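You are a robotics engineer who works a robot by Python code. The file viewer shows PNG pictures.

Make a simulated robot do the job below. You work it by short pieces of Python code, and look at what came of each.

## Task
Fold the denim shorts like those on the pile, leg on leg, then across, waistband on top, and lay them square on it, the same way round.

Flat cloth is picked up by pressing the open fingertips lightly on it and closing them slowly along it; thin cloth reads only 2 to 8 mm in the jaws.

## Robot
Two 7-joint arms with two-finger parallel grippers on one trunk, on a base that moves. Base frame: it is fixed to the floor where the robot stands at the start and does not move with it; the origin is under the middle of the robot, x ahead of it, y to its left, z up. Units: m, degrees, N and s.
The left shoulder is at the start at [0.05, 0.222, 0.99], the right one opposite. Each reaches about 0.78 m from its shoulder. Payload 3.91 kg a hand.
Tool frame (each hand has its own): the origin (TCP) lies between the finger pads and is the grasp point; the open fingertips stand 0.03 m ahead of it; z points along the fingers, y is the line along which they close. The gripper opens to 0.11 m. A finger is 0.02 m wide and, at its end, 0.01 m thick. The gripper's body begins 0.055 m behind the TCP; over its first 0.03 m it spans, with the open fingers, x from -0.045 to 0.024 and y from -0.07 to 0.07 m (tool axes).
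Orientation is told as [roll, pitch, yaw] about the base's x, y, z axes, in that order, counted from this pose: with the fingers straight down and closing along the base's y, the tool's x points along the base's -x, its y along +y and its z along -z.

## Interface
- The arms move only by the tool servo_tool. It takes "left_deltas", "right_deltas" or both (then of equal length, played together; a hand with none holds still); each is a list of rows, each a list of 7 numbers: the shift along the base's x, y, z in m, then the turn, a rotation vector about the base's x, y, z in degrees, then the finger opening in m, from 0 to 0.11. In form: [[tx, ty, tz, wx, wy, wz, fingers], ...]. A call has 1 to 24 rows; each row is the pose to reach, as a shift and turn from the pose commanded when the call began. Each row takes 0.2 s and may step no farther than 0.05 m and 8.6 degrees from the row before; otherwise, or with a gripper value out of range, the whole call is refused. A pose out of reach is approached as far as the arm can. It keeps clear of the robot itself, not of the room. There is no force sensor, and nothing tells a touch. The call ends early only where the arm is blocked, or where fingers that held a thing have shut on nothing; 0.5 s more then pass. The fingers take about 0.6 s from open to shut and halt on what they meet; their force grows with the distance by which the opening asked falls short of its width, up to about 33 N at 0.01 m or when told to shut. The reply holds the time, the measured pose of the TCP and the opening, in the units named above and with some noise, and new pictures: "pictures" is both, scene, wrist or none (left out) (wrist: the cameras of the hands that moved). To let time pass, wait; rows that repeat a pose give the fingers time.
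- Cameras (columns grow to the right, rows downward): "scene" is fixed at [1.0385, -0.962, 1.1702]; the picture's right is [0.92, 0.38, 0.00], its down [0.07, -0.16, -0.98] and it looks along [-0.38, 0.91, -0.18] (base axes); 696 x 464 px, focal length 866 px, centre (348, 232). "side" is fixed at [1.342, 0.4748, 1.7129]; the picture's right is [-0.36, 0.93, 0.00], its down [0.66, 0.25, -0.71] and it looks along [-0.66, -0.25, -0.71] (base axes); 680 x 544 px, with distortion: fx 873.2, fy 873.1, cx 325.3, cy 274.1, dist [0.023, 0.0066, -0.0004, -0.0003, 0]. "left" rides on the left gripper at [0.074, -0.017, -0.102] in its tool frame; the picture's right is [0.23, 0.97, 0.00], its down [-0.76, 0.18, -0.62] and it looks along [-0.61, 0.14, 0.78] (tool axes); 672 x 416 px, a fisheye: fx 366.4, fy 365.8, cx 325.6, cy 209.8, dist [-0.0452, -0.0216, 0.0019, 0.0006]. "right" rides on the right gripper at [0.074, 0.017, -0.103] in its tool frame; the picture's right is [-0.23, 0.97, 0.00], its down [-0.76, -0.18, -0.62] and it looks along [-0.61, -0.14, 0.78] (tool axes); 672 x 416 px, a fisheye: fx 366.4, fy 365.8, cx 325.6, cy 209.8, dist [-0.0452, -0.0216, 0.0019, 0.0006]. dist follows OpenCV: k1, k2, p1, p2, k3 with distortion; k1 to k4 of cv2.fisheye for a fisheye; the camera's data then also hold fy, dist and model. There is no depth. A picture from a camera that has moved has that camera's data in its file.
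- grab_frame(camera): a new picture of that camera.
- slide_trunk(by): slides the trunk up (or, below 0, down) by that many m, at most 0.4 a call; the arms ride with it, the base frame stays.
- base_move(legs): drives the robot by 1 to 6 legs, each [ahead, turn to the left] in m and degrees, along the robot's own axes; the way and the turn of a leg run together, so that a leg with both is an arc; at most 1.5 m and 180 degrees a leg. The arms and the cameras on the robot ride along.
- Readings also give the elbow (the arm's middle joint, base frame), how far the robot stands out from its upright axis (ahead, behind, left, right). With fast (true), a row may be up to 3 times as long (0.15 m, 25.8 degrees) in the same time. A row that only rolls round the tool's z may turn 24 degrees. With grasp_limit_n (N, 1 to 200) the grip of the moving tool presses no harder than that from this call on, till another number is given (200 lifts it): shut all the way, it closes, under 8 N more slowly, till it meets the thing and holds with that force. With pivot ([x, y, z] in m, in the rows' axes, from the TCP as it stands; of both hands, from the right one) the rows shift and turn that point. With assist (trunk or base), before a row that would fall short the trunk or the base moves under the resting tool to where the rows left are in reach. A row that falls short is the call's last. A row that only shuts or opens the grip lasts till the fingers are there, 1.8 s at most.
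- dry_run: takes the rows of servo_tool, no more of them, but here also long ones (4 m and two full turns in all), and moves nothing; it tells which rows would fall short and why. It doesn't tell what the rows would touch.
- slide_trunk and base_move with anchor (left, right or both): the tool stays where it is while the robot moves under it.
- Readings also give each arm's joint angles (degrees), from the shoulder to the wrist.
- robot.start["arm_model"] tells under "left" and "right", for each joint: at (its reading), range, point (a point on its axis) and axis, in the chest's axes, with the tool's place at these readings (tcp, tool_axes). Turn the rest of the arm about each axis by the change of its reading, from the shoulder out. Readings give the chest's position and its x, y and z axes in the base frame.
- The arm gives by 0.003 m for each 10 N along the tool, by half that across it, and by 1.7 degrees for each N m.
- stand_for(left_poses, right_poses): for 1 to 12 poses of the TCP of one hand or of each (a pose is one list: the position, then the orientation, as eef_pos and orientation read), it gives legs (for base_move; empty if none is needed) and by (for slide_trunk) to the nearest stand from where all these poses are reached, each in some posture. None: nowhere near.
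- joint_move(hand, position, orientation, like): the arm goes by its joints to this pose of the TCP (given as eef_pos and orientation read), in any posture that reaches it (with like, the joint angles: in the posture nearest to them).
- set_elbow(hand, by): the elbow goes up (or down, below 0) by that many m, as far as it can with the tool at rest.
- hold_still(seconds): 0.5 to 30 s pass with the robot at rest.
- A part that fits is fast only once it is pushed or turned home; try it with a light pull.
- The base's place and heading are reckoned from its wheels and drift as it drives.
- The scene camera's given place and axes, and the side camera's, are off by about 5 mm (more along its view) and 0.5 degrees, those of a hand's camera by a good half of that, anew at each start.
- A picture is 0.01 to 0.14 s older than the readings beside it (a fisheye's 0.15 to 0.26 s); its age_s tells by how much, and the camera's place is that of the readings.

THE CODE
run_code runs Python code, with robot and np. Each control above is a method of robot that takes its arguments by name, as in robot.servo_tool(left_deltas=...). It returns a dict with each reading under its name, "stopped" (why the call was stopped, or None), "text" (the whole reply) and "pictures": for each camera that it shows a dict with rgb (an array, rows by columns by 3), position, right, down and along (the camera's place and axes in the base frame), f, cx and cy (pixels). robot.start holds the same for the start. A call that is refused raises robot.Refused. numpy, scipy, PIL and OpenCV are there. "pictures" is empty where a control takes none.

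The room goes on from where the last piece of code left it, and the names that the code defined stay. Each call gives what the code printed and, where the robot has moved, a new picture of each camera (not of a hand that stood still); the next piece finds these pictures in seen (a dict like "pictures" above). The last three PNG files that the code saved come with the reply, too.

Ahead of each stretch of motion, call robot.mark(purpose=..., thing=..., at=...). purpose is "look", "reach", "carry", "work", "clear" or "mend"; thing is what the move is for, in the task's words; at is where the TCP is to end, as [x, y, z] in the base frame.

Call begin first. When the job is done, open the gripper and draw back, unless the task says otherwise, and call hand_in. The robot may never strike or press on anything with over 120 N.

Request:
begin()

```text
The code runs in /workdir/runs/start0.
time_s: 0.0
left_eef_pos: [0.3126, 0.2552, 1.0803]
left_orientation: [0.0, 0.0, 0.0]
left_finger_gap: 0.11
left_joint angles: [-11.4, 130.9, 48.1, 105.7, -41.2, 103.3, -136.1]
left_elbow: [0.104, 0.437, 1.189]
right_eef_pos: [0.3963, -0.0718, 1.0654]
right_orientation: [-0.1, 0.0, 0.0]
right_finger_gap: 0.11
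right_joint angles: [138.8, 20.7, -106.4, 84.1, -45.5, 98.2, -120.1]
right_elbow: [0.242, -0.309, 1.201]
trunk travel left (down, up): [-0.232, 0.25]
robot x, y, heading: [-0.0026, 0.0013, 0.3]
stands out: [0.44, 0.29, 0.51, 0.38]
chest position: [0.0, -0.0, 0.9901]
chest axes: [[1.0, 0.0, 0.0], [0.0, 1.0, 0.0], [0.0, 0.0, 1.0]]
at 0 s; pictures: scene, right, left, side
```

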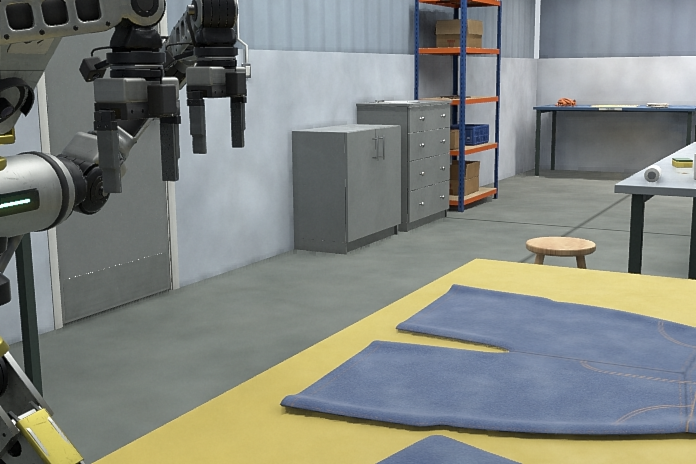

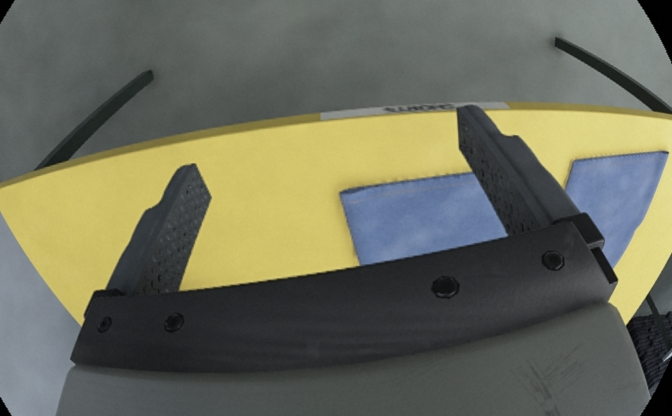

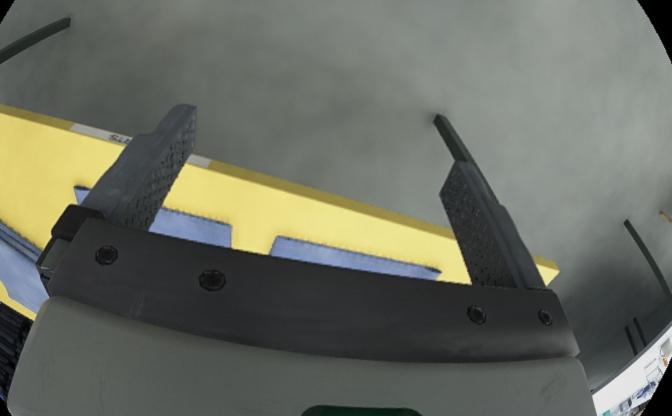

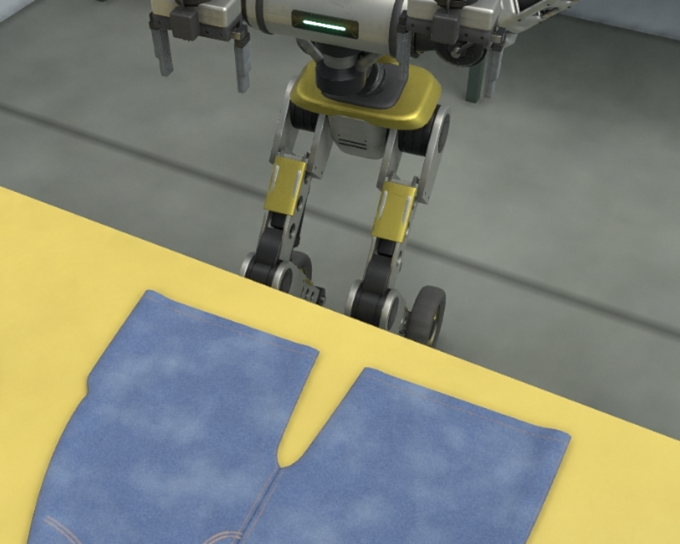

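```python
import numpy as np, cv2, json
from PIL import Image
s=robot.start
print(s.keys())
for k,v in s.items():
    if k not in('pictures','text'): print(k,v)
for c,p in s['pictures'].items():
    print(c,{k:(v if k!='rgb' else v.shape) for k,v in p.items()})
    Image.fromarray(p['rgb']).resize((p['rgb'].shape[1]*2,p['rgb'].shape[0]*2),Image.LANCZOS).save(f's_{c}.png')
```

```text
dict_keys(['stopped', 'text', 'time_s', 'left_eef_pos', 'left_orientation', 'left_finger_gap', 'left_joint angles', 'left_elbow', 'right_eef_pos', 'right_orientation', 'right_finger_gap', 'right_joint angles', 'right_elbow', 'trunk travel left (down, up)', 'robot x, y, heading', 'stands out', 'chest position', 'chest axes', 'pictures', 'arm_model'])
stopped None
time_s 0.0
left_eef_pos [0.3126, 0.2552, 1.0803]
left_orientation [0.0, 0.0, 0.0]
left_finger_gap 0.11
left_joint angles [-11.4, 130.9, 48.1, 105.7, -41.2, 103.3, -136.1]
left_elbow [0.104, 0.437, 1.189]
right_eef_pos [0.3963, -0.0718, 1.0654]
right_orientation [-0.1, 0.0, 0.0]
right_finger_gap 0.11
right_joint angles [138.8, 20.7, -106.4, 84.1, -45.5, 98.2, -120.1]
right_elbow [0.242, -0.309, 1.201]
trunk travel left (down, up) [-0.232, 0.25]
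robot x, y, heading [-0.0026, 0.0013, 0.3]
stands out [0.44, 0.29, 0.51, 0.38]
chest position [0.0, -0.0, 0.9901]
chest axes [[1.0, 0.0, 0.0], [0.0, 1.0, 0.0], [0.0, 0.0, 1.0]]
arm_model {'left': {'at': [-11.38, 130.89, 48.08, 105.72, -41.23, 103.29, -136.15], 'range': [[-66.0, 170.0], [-23.0, 147.0], [-147.0, 147.0], [2.0, 144.0], [-164.0, 164.0], [-115.0, 115.0], [-172.0, 172.0]], 'point': [[0.05, 0.1578, 0.0], [0.05, 0.2222, 0.0], [0.0615, 0.2897, 0.0573], [0.1038, 0.4375, 0.1994], [0.1751, 0.3873, 0.2352], [0.3127, 0.2554, 0.2802], [0.3126, 0.2553, 0.2252]], 'axis': [[0.0, -1.0, 0.0], [0.9803, 0.0, -0.1974], [-0.1292, -0.756, -0.6417], [0.6297, 0.4373, -0.642], [-0.7023, 0.6737, -0.23], [0.6924, 0.7215, -0.0008], [0.0005, 0.0007, 1.0]], 'slides': [False, False, False, False, False, False, False], 'tcp': [0.3126, 0.2552, 0.0902], 'tool_axes': [[-1.0, -0.0005, 0.0005], [-0.0005, 1.0, -0.0007], [-0.0005, -0.0007, -1.0]]}, 'right': {'at': [138.83, 20.67, -106.44, 84.11, -45.53, 98.17, -120.15], 'range': [[-66.0, 170.0], [-23.0, 147.0], [-147.0, 147.0], [2.0, 144.0], [-164.0, 164.0], [-115.0, 115.0], [-172.0, 172.0]], 'point': [[0.05, -0.1578, 0.0], [0.05, -0.2222, 0.0], [0.105, -0.2538, 0.0629], [0.242, -0.3093, 0.211], [0.2991, -0.2393, 0.2378], [0.3964, -0.0715, 0.2653], [0.3964, -0.0716, 0.2103]], 'axis': [[0.0, -1.0, 0.0], [0.7528, 0.0, -0.6582], [0.6159, -0.353, 0.7043], [-0.6563, 0.2647, 0.7065], [0.4967, 0.8564, 0.1405], [-0.865, 0.5017, 0.0], [-0.0008, -0.0013, -1.0]], 'slides': [False, False, False, False, False, False, False], 'tcp': [0.3963, -0.0718, 0.0753], 'tool_axes': [[-1.0, -0.0006, 0.0008], [-0.0006, 1.0, -0.0013], [-0.0008, -0.0013, -1.0]]}}
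scene {'position': array([ 1.0385, -0.962 ,  1.1702]), 'right': array([0.9245, 0.3813, 0.    ]), 'down': array([ 0.0678, -0.1644, -0.9841]), 'along': array([-0.3752,  0.9097, -0.1778]), 'f': 865.8, 'cx': 348.0, 'cy': 232.0, 'age_s': 0.018, 'rgb': (464, 696, 3)}
right {'position': array([ 0.3222, -0.0538,  1.168 ]), 'right': array([ 0.2259,  0.9742, -0.0031]), 'down': array([ 0.7626, -0.1748,  0.6228]), 'along': array([ 0.6062, -0.143 , -0.7824]), 'f': 366.4, 'cx': 325.6, 'cy': 209.8, 'fy': 365.8, 'dist': array([-0.0452, -0.0216,  0.0019,  0.0006]), 'model': 'fisheye', 'age_s': 0.238, 'rgb': (416, 672, 3)}
left {'position': array([0.2389, 0.2382, 1.183 ]), 'right': array([-0.2285,  0.9735, -0.0023]), 'down': array([0.7617, 0.1802, 0.6223]), 'along': array([ 0.6063,  0.1406, -0.7827]), 'f': 366.4, 'cx': 325.6, 'cy': 209.8, 'fy': 365.8, 'dist': array([-0.0452, -0.0216,  0.0019,  0.0006]), 'model': 'fisheye', 'age_s': 0.213, 'rgb': (416, 672, 3)}
side {'position': array([1.342 , 0.4748, 1.7129]), 'right': array([-0.3579,  0.9338,  0.    ]), 'down': array([ 0.6601,  0.253 , -0.7073]), 'along': array([-0.6605, -0.2531, -0.7069]), 'f': 873.2, 'cx': 325.3, 'cy': 274.1, 'fy': 873.1, 'dist': array([ 0.023 ,  0.0066, -0.0004, -0.0003,  0.    ]), 'model': 'radial', 'age_s': 0.04, 'rgb': (544, 680, 3)}
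at 0 s; pictures: s_right.png, s_left.png, s_side.png
```

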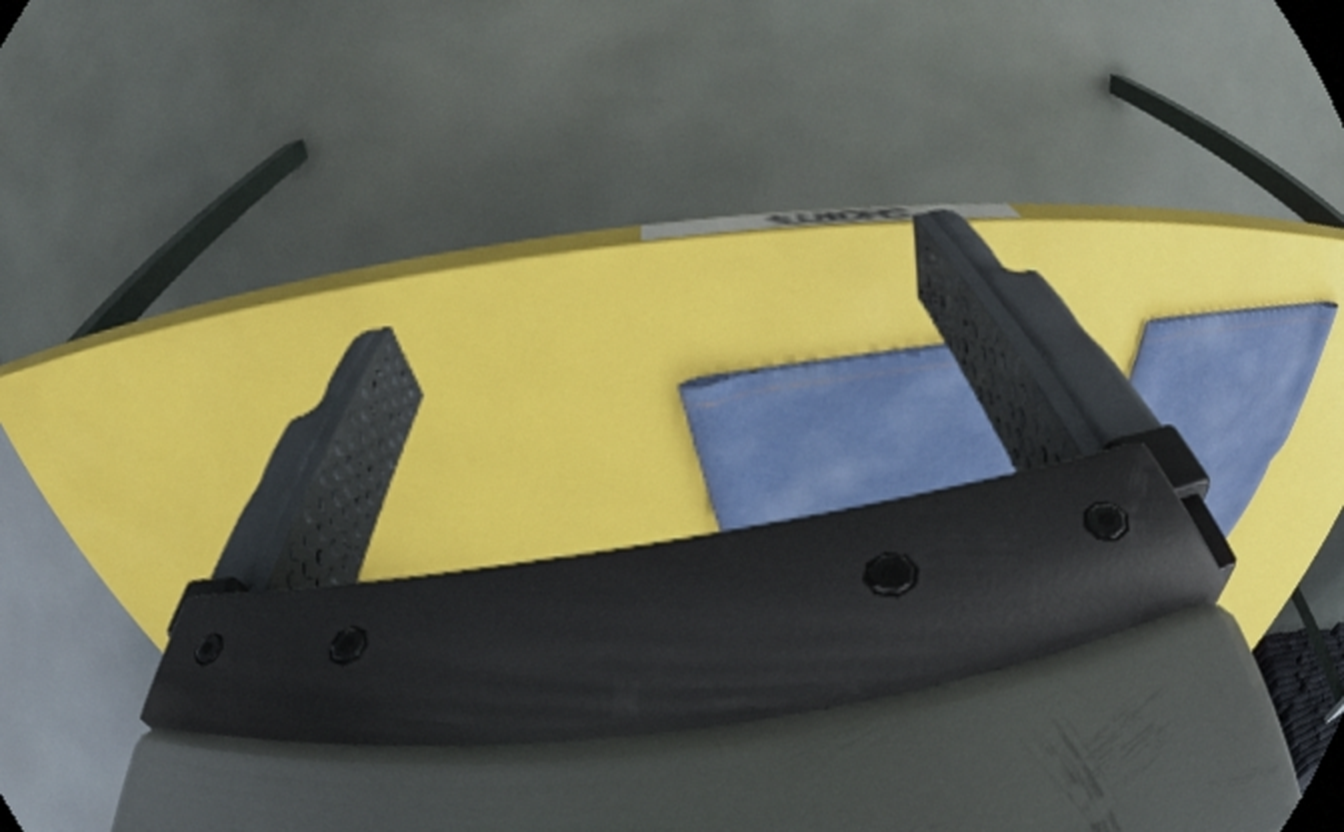

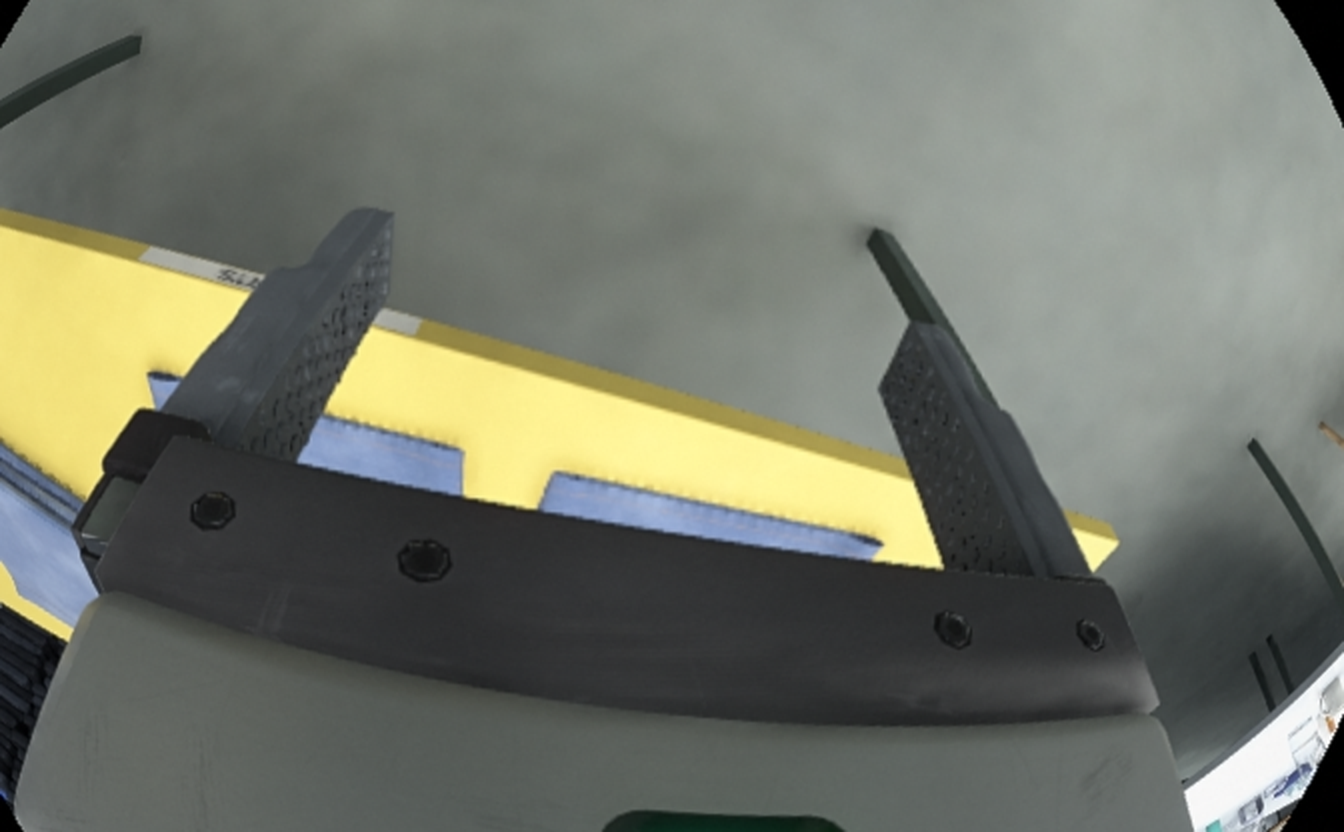

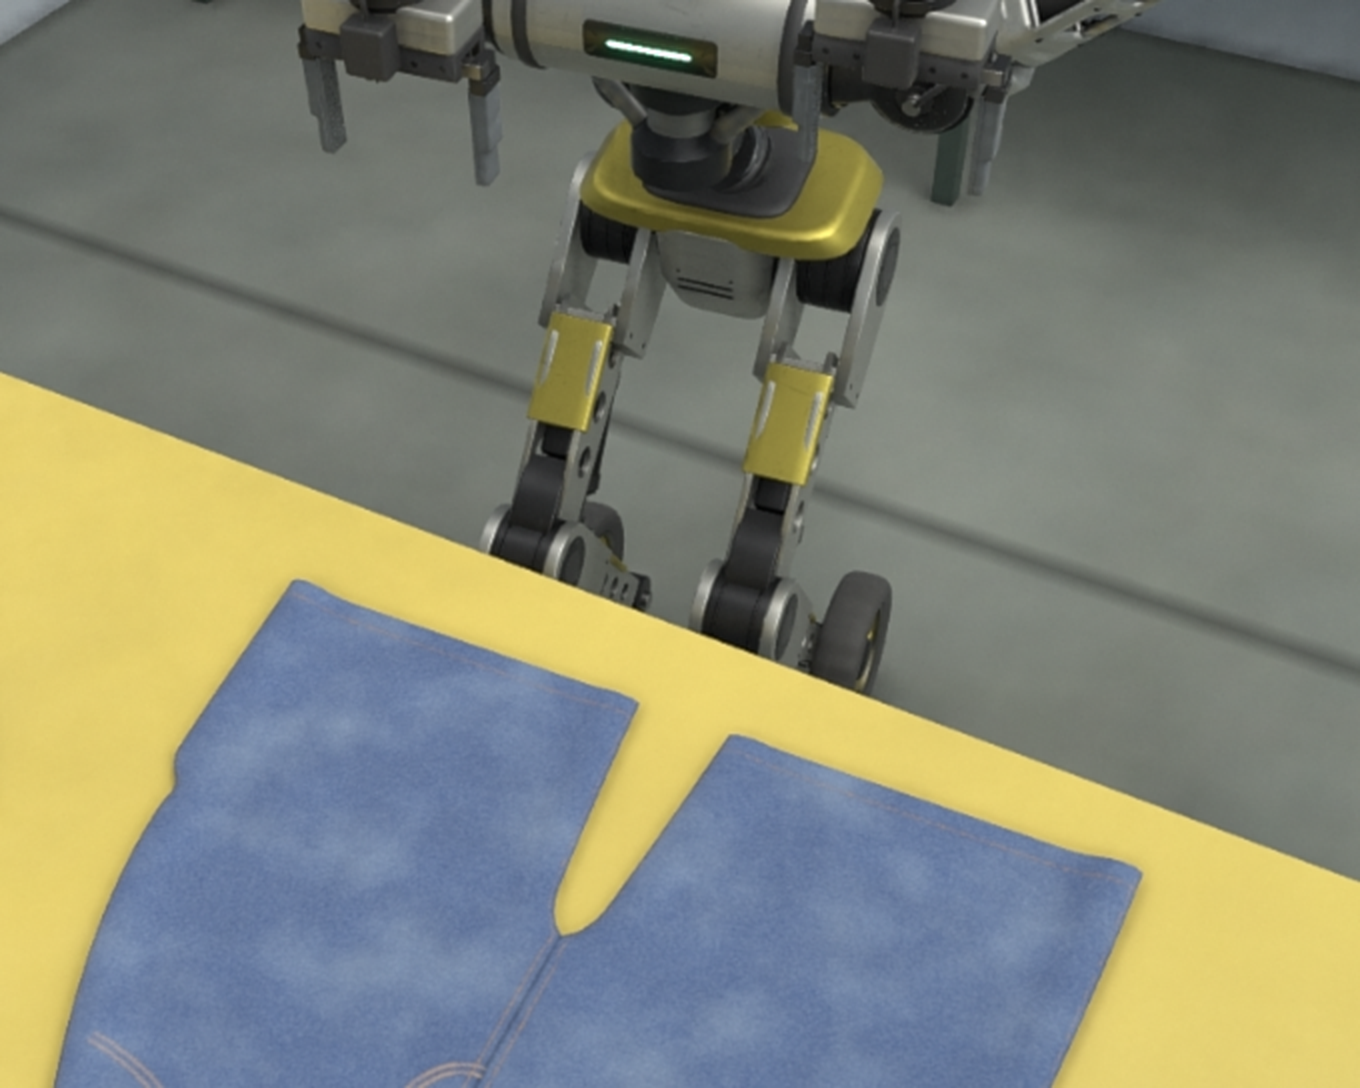

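View /workdir/runs/start0/s_scene.png

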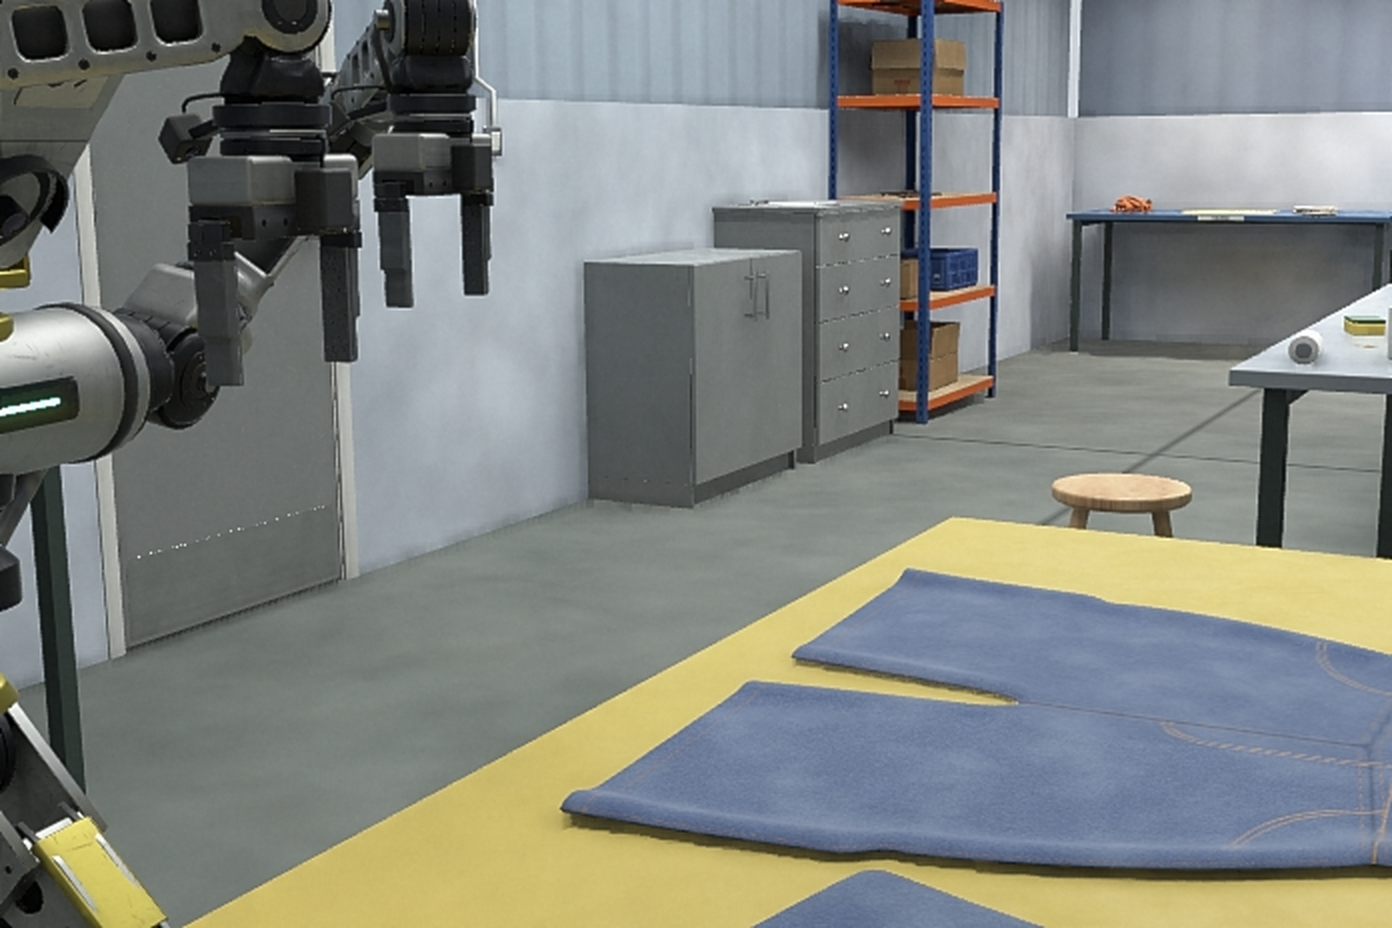

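```python
def ray(p,uv):
    uv=np.array(uv,float).reshape(-1,1,2)
    K=np.array([[p['f'],0,p['cx']],[0,p.get('fy',p['f']),p['cy']],[0,0,1]])
    m=p.get('model')
    if m=='fisheye': n=cv2.fisheye.undistortPoints(uv,K,np.array(p['dist'],float))
    elif m: n=cv2.undistortPoints(uv,K,np.array(p['dist'],float))
    else: n=cv2.undistortPoints(uv,K,None)
    n=n.reshape(-1,2)
    d=n[:,:1]*p['right']+n[:,1:]*p['down']+p['along']
    return d/np.linalg.norm(d,axis=1,keepdims=True)
def onz(p,uv,z):
    d=ray(p,uv);o=np.array(p['position'])
    return o+d*((z-o[2])/d[:,2:3])
def proj(p,P):
    P=np.array(P,float).reshape(-1,3)-p['position']
    c=np.stack([P@p['right'],P@p['down'],P@p['along']],1)
    m=p.get('model')
    if m=='fisheye':
        r=np.hypot(c[:,0],c[:,1]);th=np.arctan2(r,c[:,2]);k=p['dist']
        td=th*(1+k[0]*th**2+k[1]*th**4+k[2]*th**6+k[3]*th**8)
        x=c[:,0]/np.maximum(r,1e-9)*td;y=c[:,1]/np.maximum(r,1e-9)*td
        bad=th>1.35
        x[bad]=1e3
    else:
        x=c[:,0]/c[:,2];y=c[:,1]/c[:,2]
        if m:
            k1,k2,p1,p2,k3=p['dist'];r2=x*x+y*y;g=1+k1*r2+k2*r2**2+k3*r2**3
            x,y=x*g+2*p1*x*y+p2*(r2+2*x*x),y*g+p1*(r2+2*y*y)+2*p2*x*y
    return np.stack([x*p['f']+p['cx'],y*p.get('fy',p['f'])+p['cy']],1)
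def tri(obs):
    A=np.zeros((3,3));b=np.zeros(3);L=[]
    for p,uv in obs:
        d=ray(p,uv)[0];M=np.eye(3)-np.outer(d,d);A+=M;b+=M@p['position'];L.append((M,p['position']))
    X=np.linalg.solve(A,b)
    return X,[round(float(np.linalg.norm(M@(X-o))),4) for M,o in L]
P0=s['pictures']
np.set_printoptions(precision=4,suppress=True)
h=lambda a,b:(a/2,b/2)
print('R hem outer',tri([(P0['scene'],h(562,808)),(P0['side'],h(297,580)),(P0['right'],h(680,384))]))
print('R hem inner',tri([(P0['scene'],h(748,683)),(P0['side'],h(638,704)),(P0['left'],h(463,450))]))
print('L hem inner',tri([(P0['scene'],h(793,656)),(P0['side'],h(732,736)),(P0['left'],h(553,472)),(P0['right'],h(1147,320))]))
print('L hem outer',tri([(P0['scene'],h(907,570)),(P0['side'],h(1141,874)),(P0['left'],h(883,542)),(P0['right'],h(1336,304))]))
print('crotch',tri([(P0['scene'],h(1018,702)),(P0['side'],h(562,936))]))
print('table corner',tri([(P0['scene'],h(952,517)),(P0['left'],h(1118,542))]))
```

```text
R hem outer (array([ 0.5953, -0.0946,  0.7847]), [0.0033, 0.0049, 0.0045])
R hem inner (array([0.6107, 0.1837, 0.7817]), [0.0052, 0.0062, 0.0031])
L hem inner (array([0.6162, 0.2547, 0.7818]), [0.0057, 0.0047, 0.0046, 0.0037])
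L hem outer (array([0.6314, 0.5342, 0.7859]), [0.0079, 0.005, 0.0029, 0.0043])
crotch (array([0.8044, 0.2117, 0.7846]), [0.0041, 0.0041])
table corner (array([0.5998, 0.8117, 0.7826]), [0.0043, 0.0043])
at 0 s; pictures: none, as the robot has not moved
```

```python
def ortho(p,z,xr=(0.45,1.35),yr=(-0.75,0.85),res=0.00125,grid=0.1):
    xs=np.arange(xr[1],xr[0],-res);ys=np.arange(yr[1],yr[0],-res)
    X,Y=np.meshgrid(xs,ys,indexing='ij')
    uv=proj(p,np.stack([X.ravel(),Y.ravel(),np.full(X.size,z)],1)).reshape(X.shape+(2,)).astype(np.float32)
    im=cv2.remap(p['rgb'],uv[...,0],uv[...,1],cv2.INTER_CUBIC)
    im=np.ascontiguousarray(im)
    if grid:
        ov=im.copy()
        for x in np.arange(np.ceil(xr[0]/grid)*grid,xr[1],grid):
            r=int(round((xr[1]-x)/res));cv2.line(ov,(0,r),(im.shape[1],r),(255,255,255),1);cv2.putText(im,f'{x:.2f}',(2,r-2),0,0.45,(255,0,0),1);cv2.putText(ov,f'{x:.2f}',(2,r-2),0,0.45,(255,0,0),1)
        for y in np.arange(np.ceil(yr[0]/grid)*grid,yr[1],grid):
            c=int(round((yr[1]-y)/res));cv2.line(ov,(c,0),(c,im.shape[0]),(255,255,255),1);cv2.putText(im,f'{y:.2f}',(c+2,12),0,0.45,(255,0,0),1);cv2.putText(ov,f'{y:.2f}',(c+2,12),0,0.45,(255,0,0),1)
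        im=cv2.addWeighted(im,0.7,ov,0.3,0)
    return im
def save(im,n,k=1):
    I=Image.fromarray(im)
    if k!=1:I=I.resize((int(I.width*k),int(I.height*k)),Image.LANCZOS)
    I.save(n)
save(ortho(P0['scene'],0.783),'o1.png');save(ortho(P0['side'],0.783),'o2.png');save(ortho(P0['left'],0.79),'o3.png')
```

```text
at 0 s; pictures: o1.png, o2.png, o3.png
```

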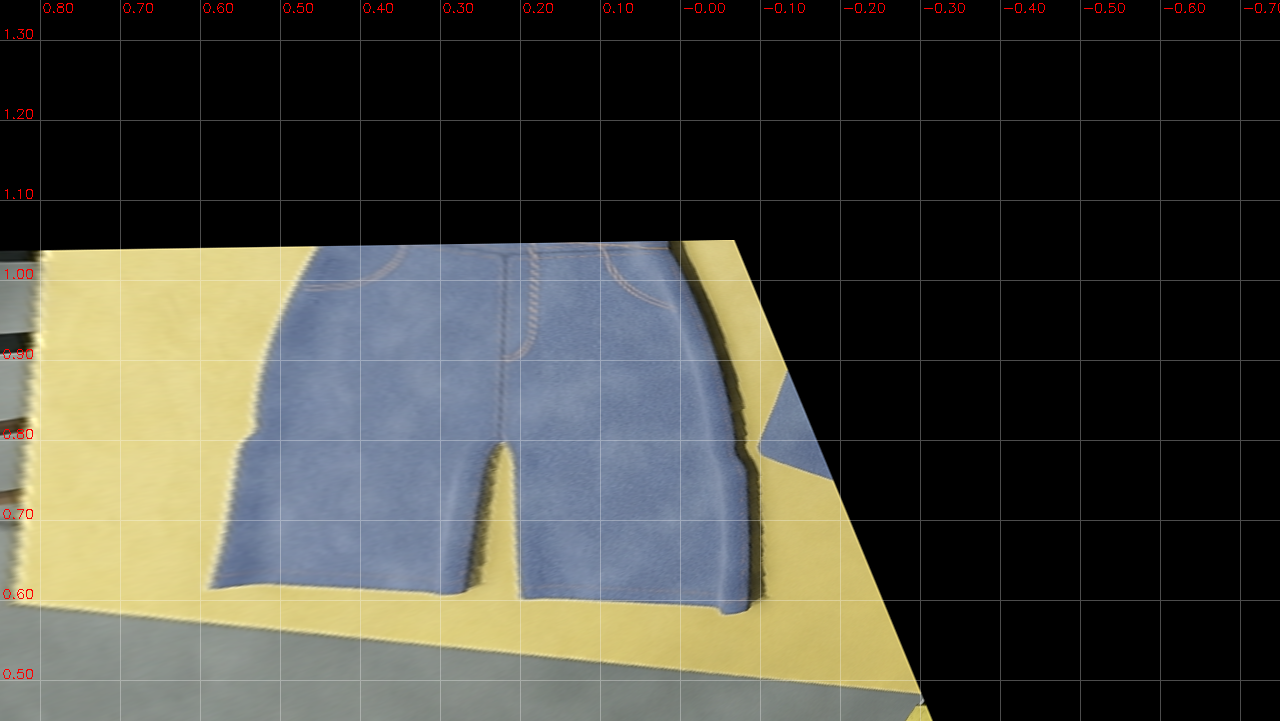

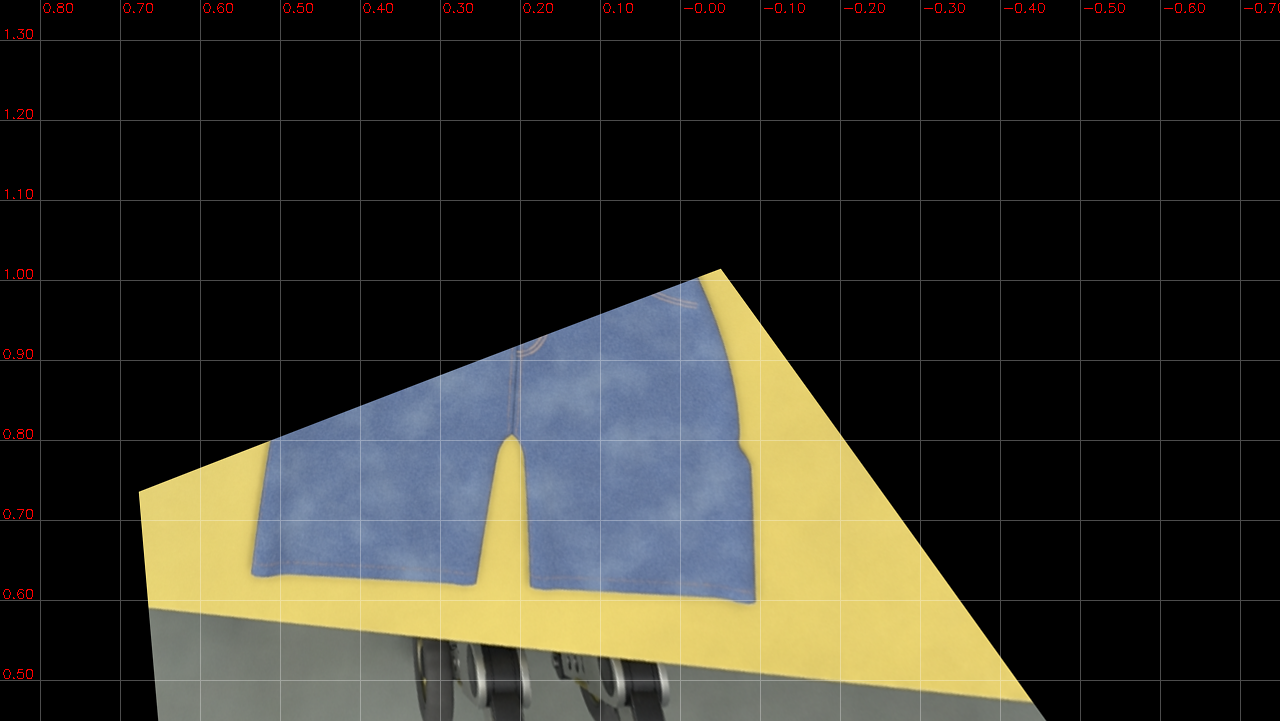

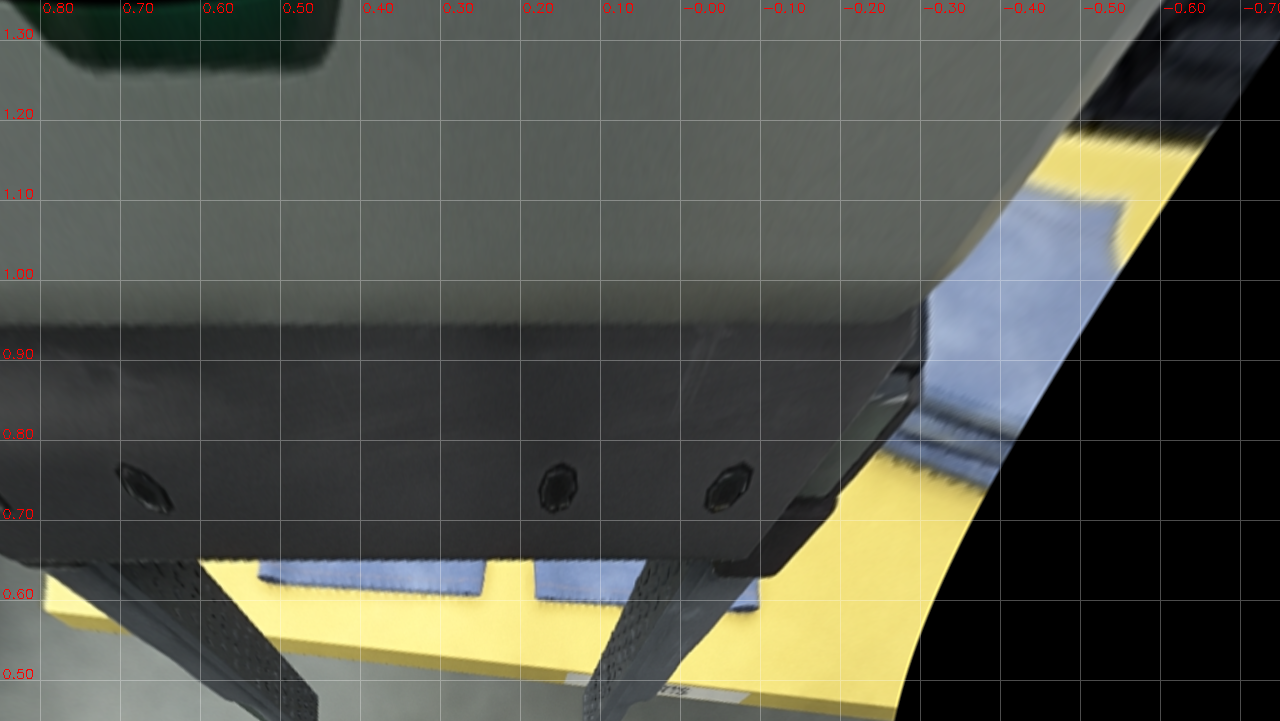

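```python
def mirror(p):
    q=dict(p);M=np.array([1,-1,1.])
    for k in('position','right','down','along'): q[k]=p[k]*M
    return q
sd=P0['side'];sm=mirror(sd)
for n,a,b in[('cover top outer',(833,378),(552,313)),('cover bot outer',(806,485),(529,414)),('cover top inner',(768,364),(611,324)),('knee',(740,612),(533,540)),('plate corner',(835,250),(583,190)),('chest end',(785,60),(525,20))]:
    print(n,tri([(sd,h(*a)),(sm,h(*b))]))
save(sd['rgb'][0:370,220:480],'c1.png',3.5)
save(P0['scene']['rgb'][100:464,0:200],'c2.png',3)
# table edge
for uv in[(0,372),(680,620),(1358,880)]: print(onz(sd,h(*uv),0.778))
```

```text
cover top outer (array([-0.0098,  0.1549,  0.5801]), [0.0009, 0.0009])
cover bot outer (array([0.0622, 0.1547, 0.4958]), [0.0002, 0.0002])
cover top inner (array([-0.0069,  0.0869,  0.5836]), [0.0013, 0.0013])
knee (array([0.1498, 0.1194, 0.39  ]), [0.0076, 0.0076])
plate corner (array([-0.054 ,  0.1347,  0.7066]), [0.0024, 0.0024])
chest end (array([0.099 , 0.1151, 0.9819]), [0.004, 0.004])
[[ 0.4686 -0.4442  0.778 ]]
[[0.5298 0.1865 0.778 ]]
[[0.5859 0.6654 0.778 ]]
at 0 s; pictures: c1.png, c2.png
```

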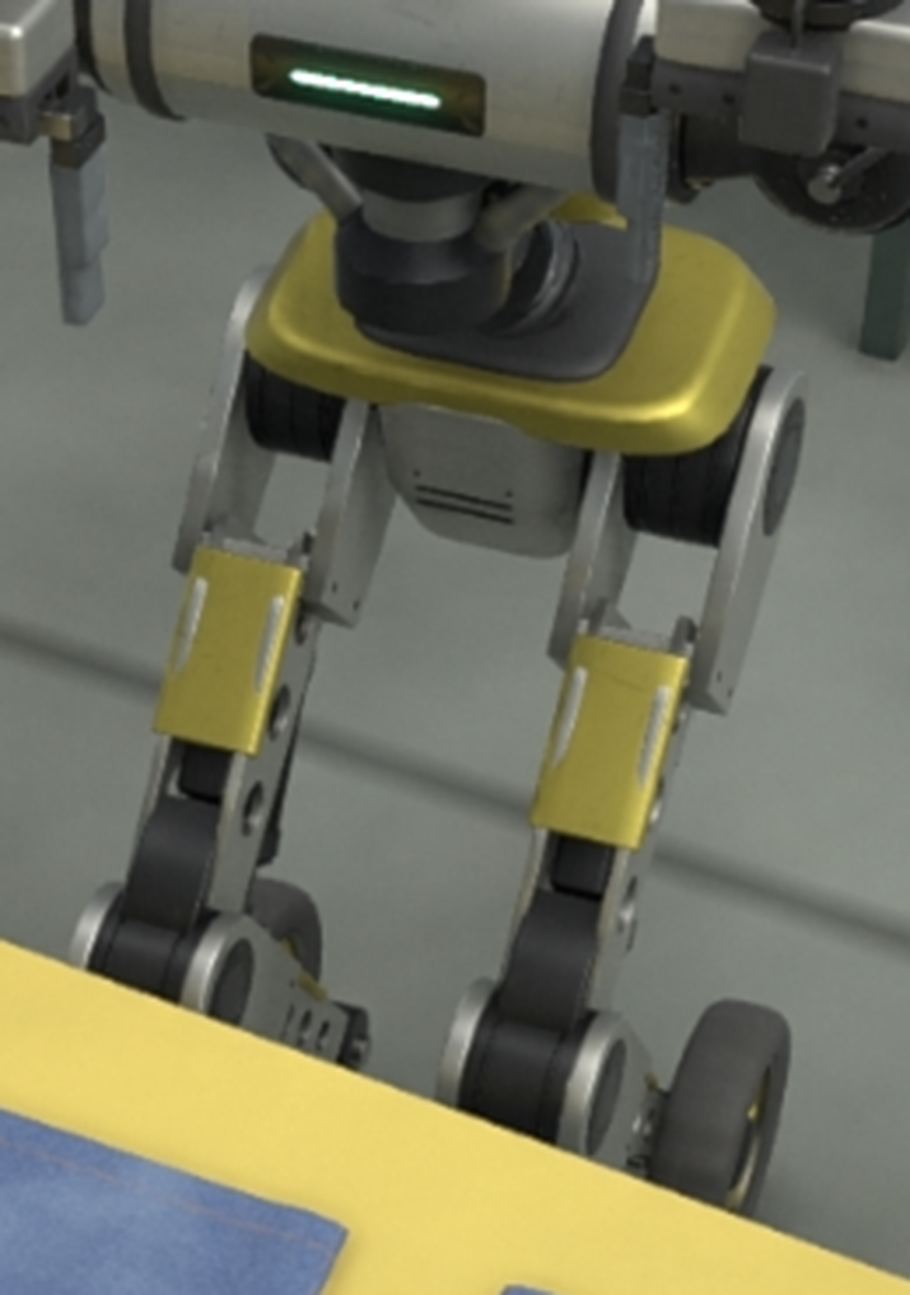

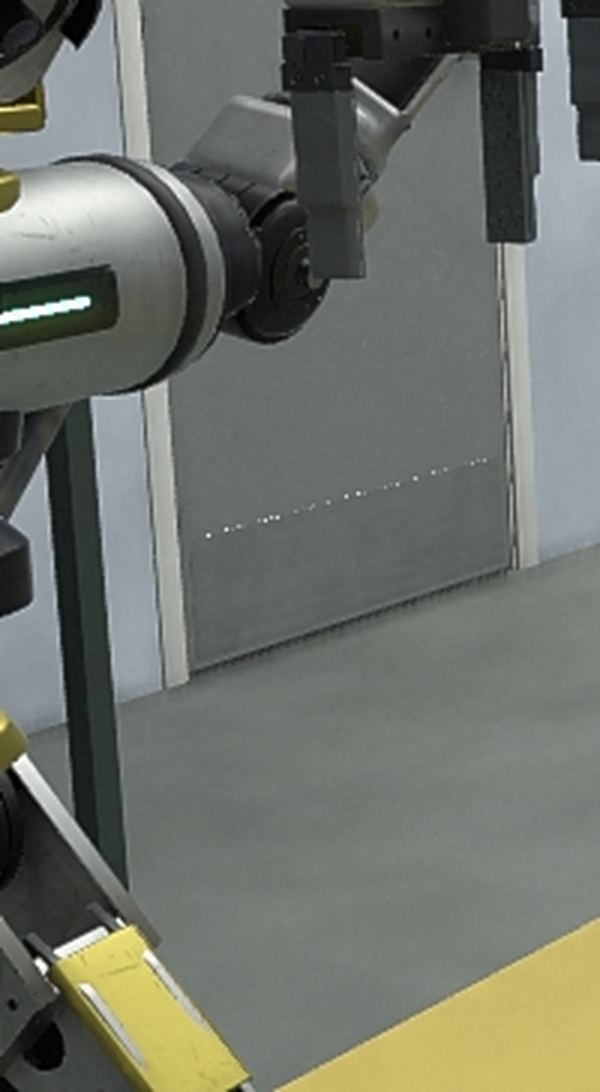

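```python
from scipy.spatial.transform import Rotation as Rot, Slerp
R0=np.diag([-1.,1,-1])
def Rof(o): return Rot.from_euler('xyz',o,degrees=True)
last=dict(s)
cmd={}
def sync(r,hands=('left','right')):
    for hd in hands:
        cmd[hd]=[np.array(r[hd+'_eef_pos'],float),Rof(r[hd+'_orientation']),cmd[hd][2] if hd in cmd else 0.11]
sync(s)
def show(r):
    global last
    last=r
    print('stopped:',r.get('stopped'),'t',r.get('time_s'))
    for hd in('left','right'):
        if hd+'_eef_pos' in r: print(hd,r[hd+'_eef_pos'],r[hd+'_orientation'],'gap',r[hd+'_finger_gap'],'J',r[hd+'_joint angles'],'elb',r[hd+'_elbow'])
    print('base',r.get('robot x, y, heading'),'chest',r.get('chest position'),r.get('trunk travel left (down, up)'))
def rows_abs(hd,poses):
    p0,r0,_=cmd[hd]
    return [[*map(float,np.array(p)-p0),*map(float,(r*r0.inv()).as_rotvec(degrees=True)),float(g)] for p,r,g in poses]
def ease(t): return 0.5*t+0.5*(0.5-0.5*np.cos(np.pi*t))
def line(hd,p,o,g,n,start=None):
    p0,r0,g0=start or cmd[hd];r1=o if isinstance(o,Rot) else Rof(o)
    sl=Slerp([0,1],Rot.concatenate([r0,r1]))
    return [(p0+(np.array(p)-p0)*e,sl(min(e,1)),g0+(g-g0)*e) for e in ease(np.arange(1,n+1)/n)]
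def go(left=None,right=None,dry=False,**kw):
    a={}
    if left: a['left_deltas']=rows_abs('left',left)
    if right: a['right_deltas']=rows_abs('right',right)
    if dry:
        r=robot.dry_run(**a);print(r['text']);return r
    r=robot.servo_tool(**a,**kw)
    if left: cmd['left']=[np.array(left[-1][0],float),left[-1][1],left[-1][2]]
    if right: cmd['right']=[np.array(right[-1][0],float),right[-1][1],right[-1][2]]
    show(r)
    if r['stopped']: print(r['text'])
    return r
print('legs',onz(P0['left'],h(875,230),0),onz(P0['left'],h(140,42),0),onz(P0['right'],h(303,148),0),onz(P0['right'],h(1113,82),0))
T=line('right',[0.55,-0.30,1.15],[0,-18,-5],0.11,8)
go(right=T,dry=True)
robot.mark(purpose='look',thing='pile of folded shorts',at=[0.55,-0.30,1.15])
r=go(right=T,pictures='none')
P1=robot.grab_frame(camera='right')['pictures']
save(P1['right']['rgb'],'c1.png',2)
save(ortho(P1['right'],0.82,xr=(0.55,1.25),yr=(-0.75,0.1),res=0.001,grid=0.05),'o1.png')
```

```text
legs [[0.6367 0.7432 0.    ]] [[ 0.4792 -0.7145  0.    ]] [[ 0.4871 -0.7308  0.    ]] [[0.6437 0.7382 0.    ]]
every row is in reach
stopped: None t 2.2
left [0.3126, 0.2553, 1.0803] [0.0, 0.0, 0.0] gap 0.11 J [-11.4, 130.9, 48.1, 105.7, -41.2, 103.3, -136.1] elb [0.104, 0.438, 1.19]
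right [0.55, -0.3004, 1.15] [0.0, -18.1, -4.9] gap 0.11 J [135.1, 26.5, -111.8, 41.4, -68.9, 102.6, -163.1] elb [0.249, -0.339, 1.18]
base [-0.0026, 0.0013, 0.3] chest [0.0, -0.0, 0.9902] [-0.232, 0.25]
at 2 s; pictures: scene, right, side, c1.png, o1.png
```

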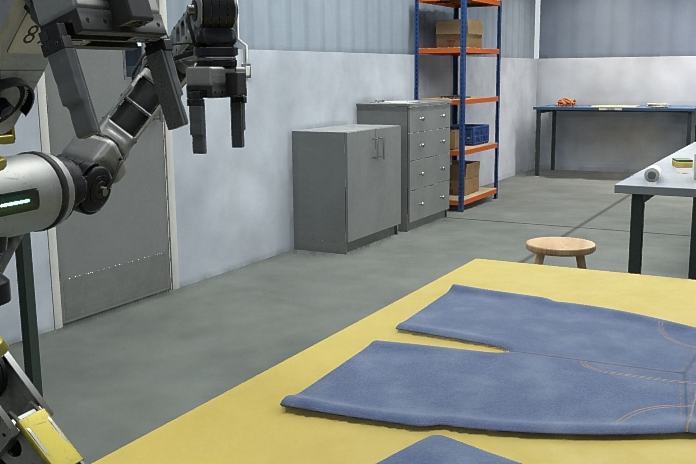

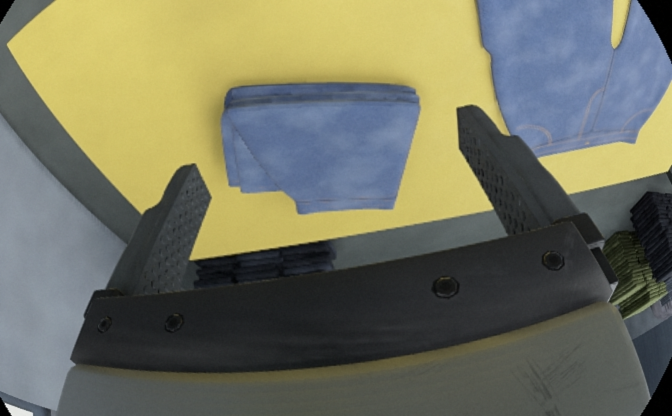

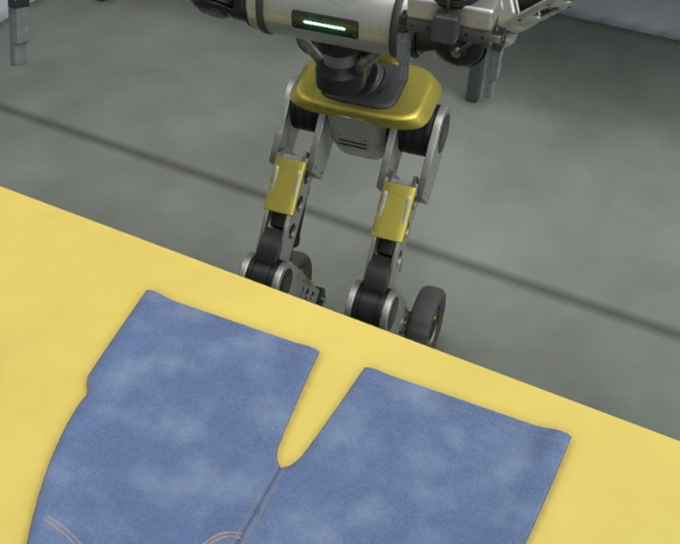

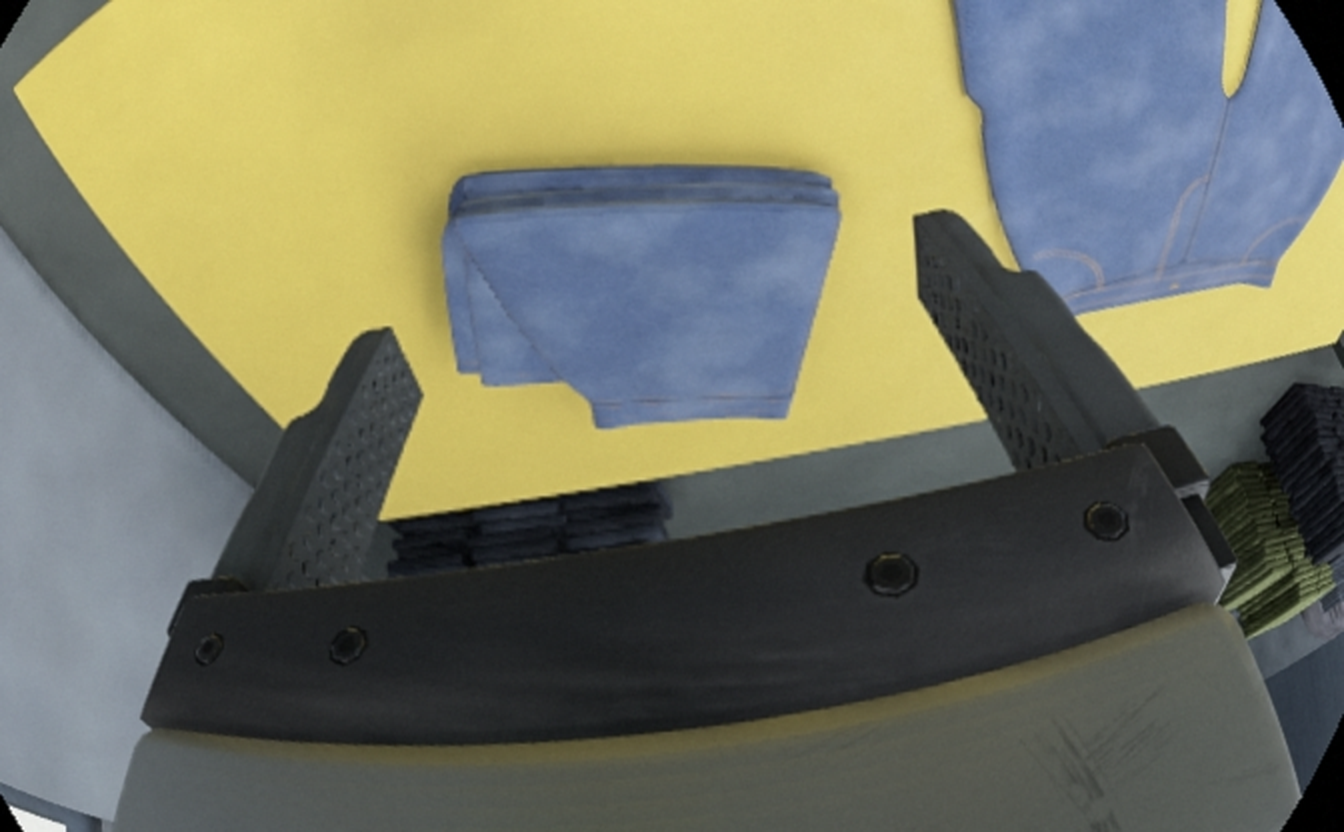

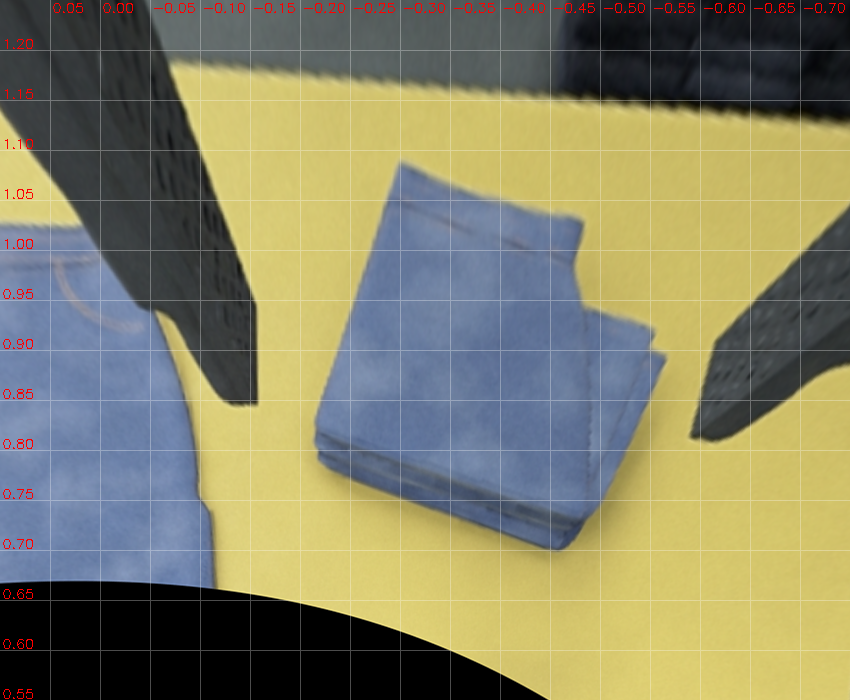

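```python
pr=P1['right']
save(pr['rgb'][60:240,200:440],'c1.png',5.5)
save(ortho(pr,0.783,xr=(0.65,1.2),yr=(-0.2,0.6),res=0.0007,grid=0.05),'o1.png')
save(P0['left']['rgb'][190:340,0:100],'c2.png',6)
print('pile near-left top corner',tri([(P0['scene'],h(868,870)),(pr,h(840,210))]))
print('pile waist outer corner',tri([(P0['left'],h(16,590)),(pr,h(595,428))]))
print('crotch',tri([(P0['scene'],h(1018,702)),(P0['side'],h(562,936)),(pr,h(1229,97))]))
print('table near right corner',onz(pr,h(14,90),0.775))
```

```text
pile near-left top corner (array([ 0.8165, -0.2143,  0.832 ]), [0.0026, 0.0026])
pile waist outer corner (array([ 1.0118, -0.4799,  0.8281]), [0.0032, 0.0032])
crotch (array([0.802 , 0.2106, 0.7807]), [0.0061, 0.0042, 0.0047])
table near right corner [[ 0.422  -0.7871  0.775 ]]
at 2 s; pictures: c1.png, o1.png, c2.png
```

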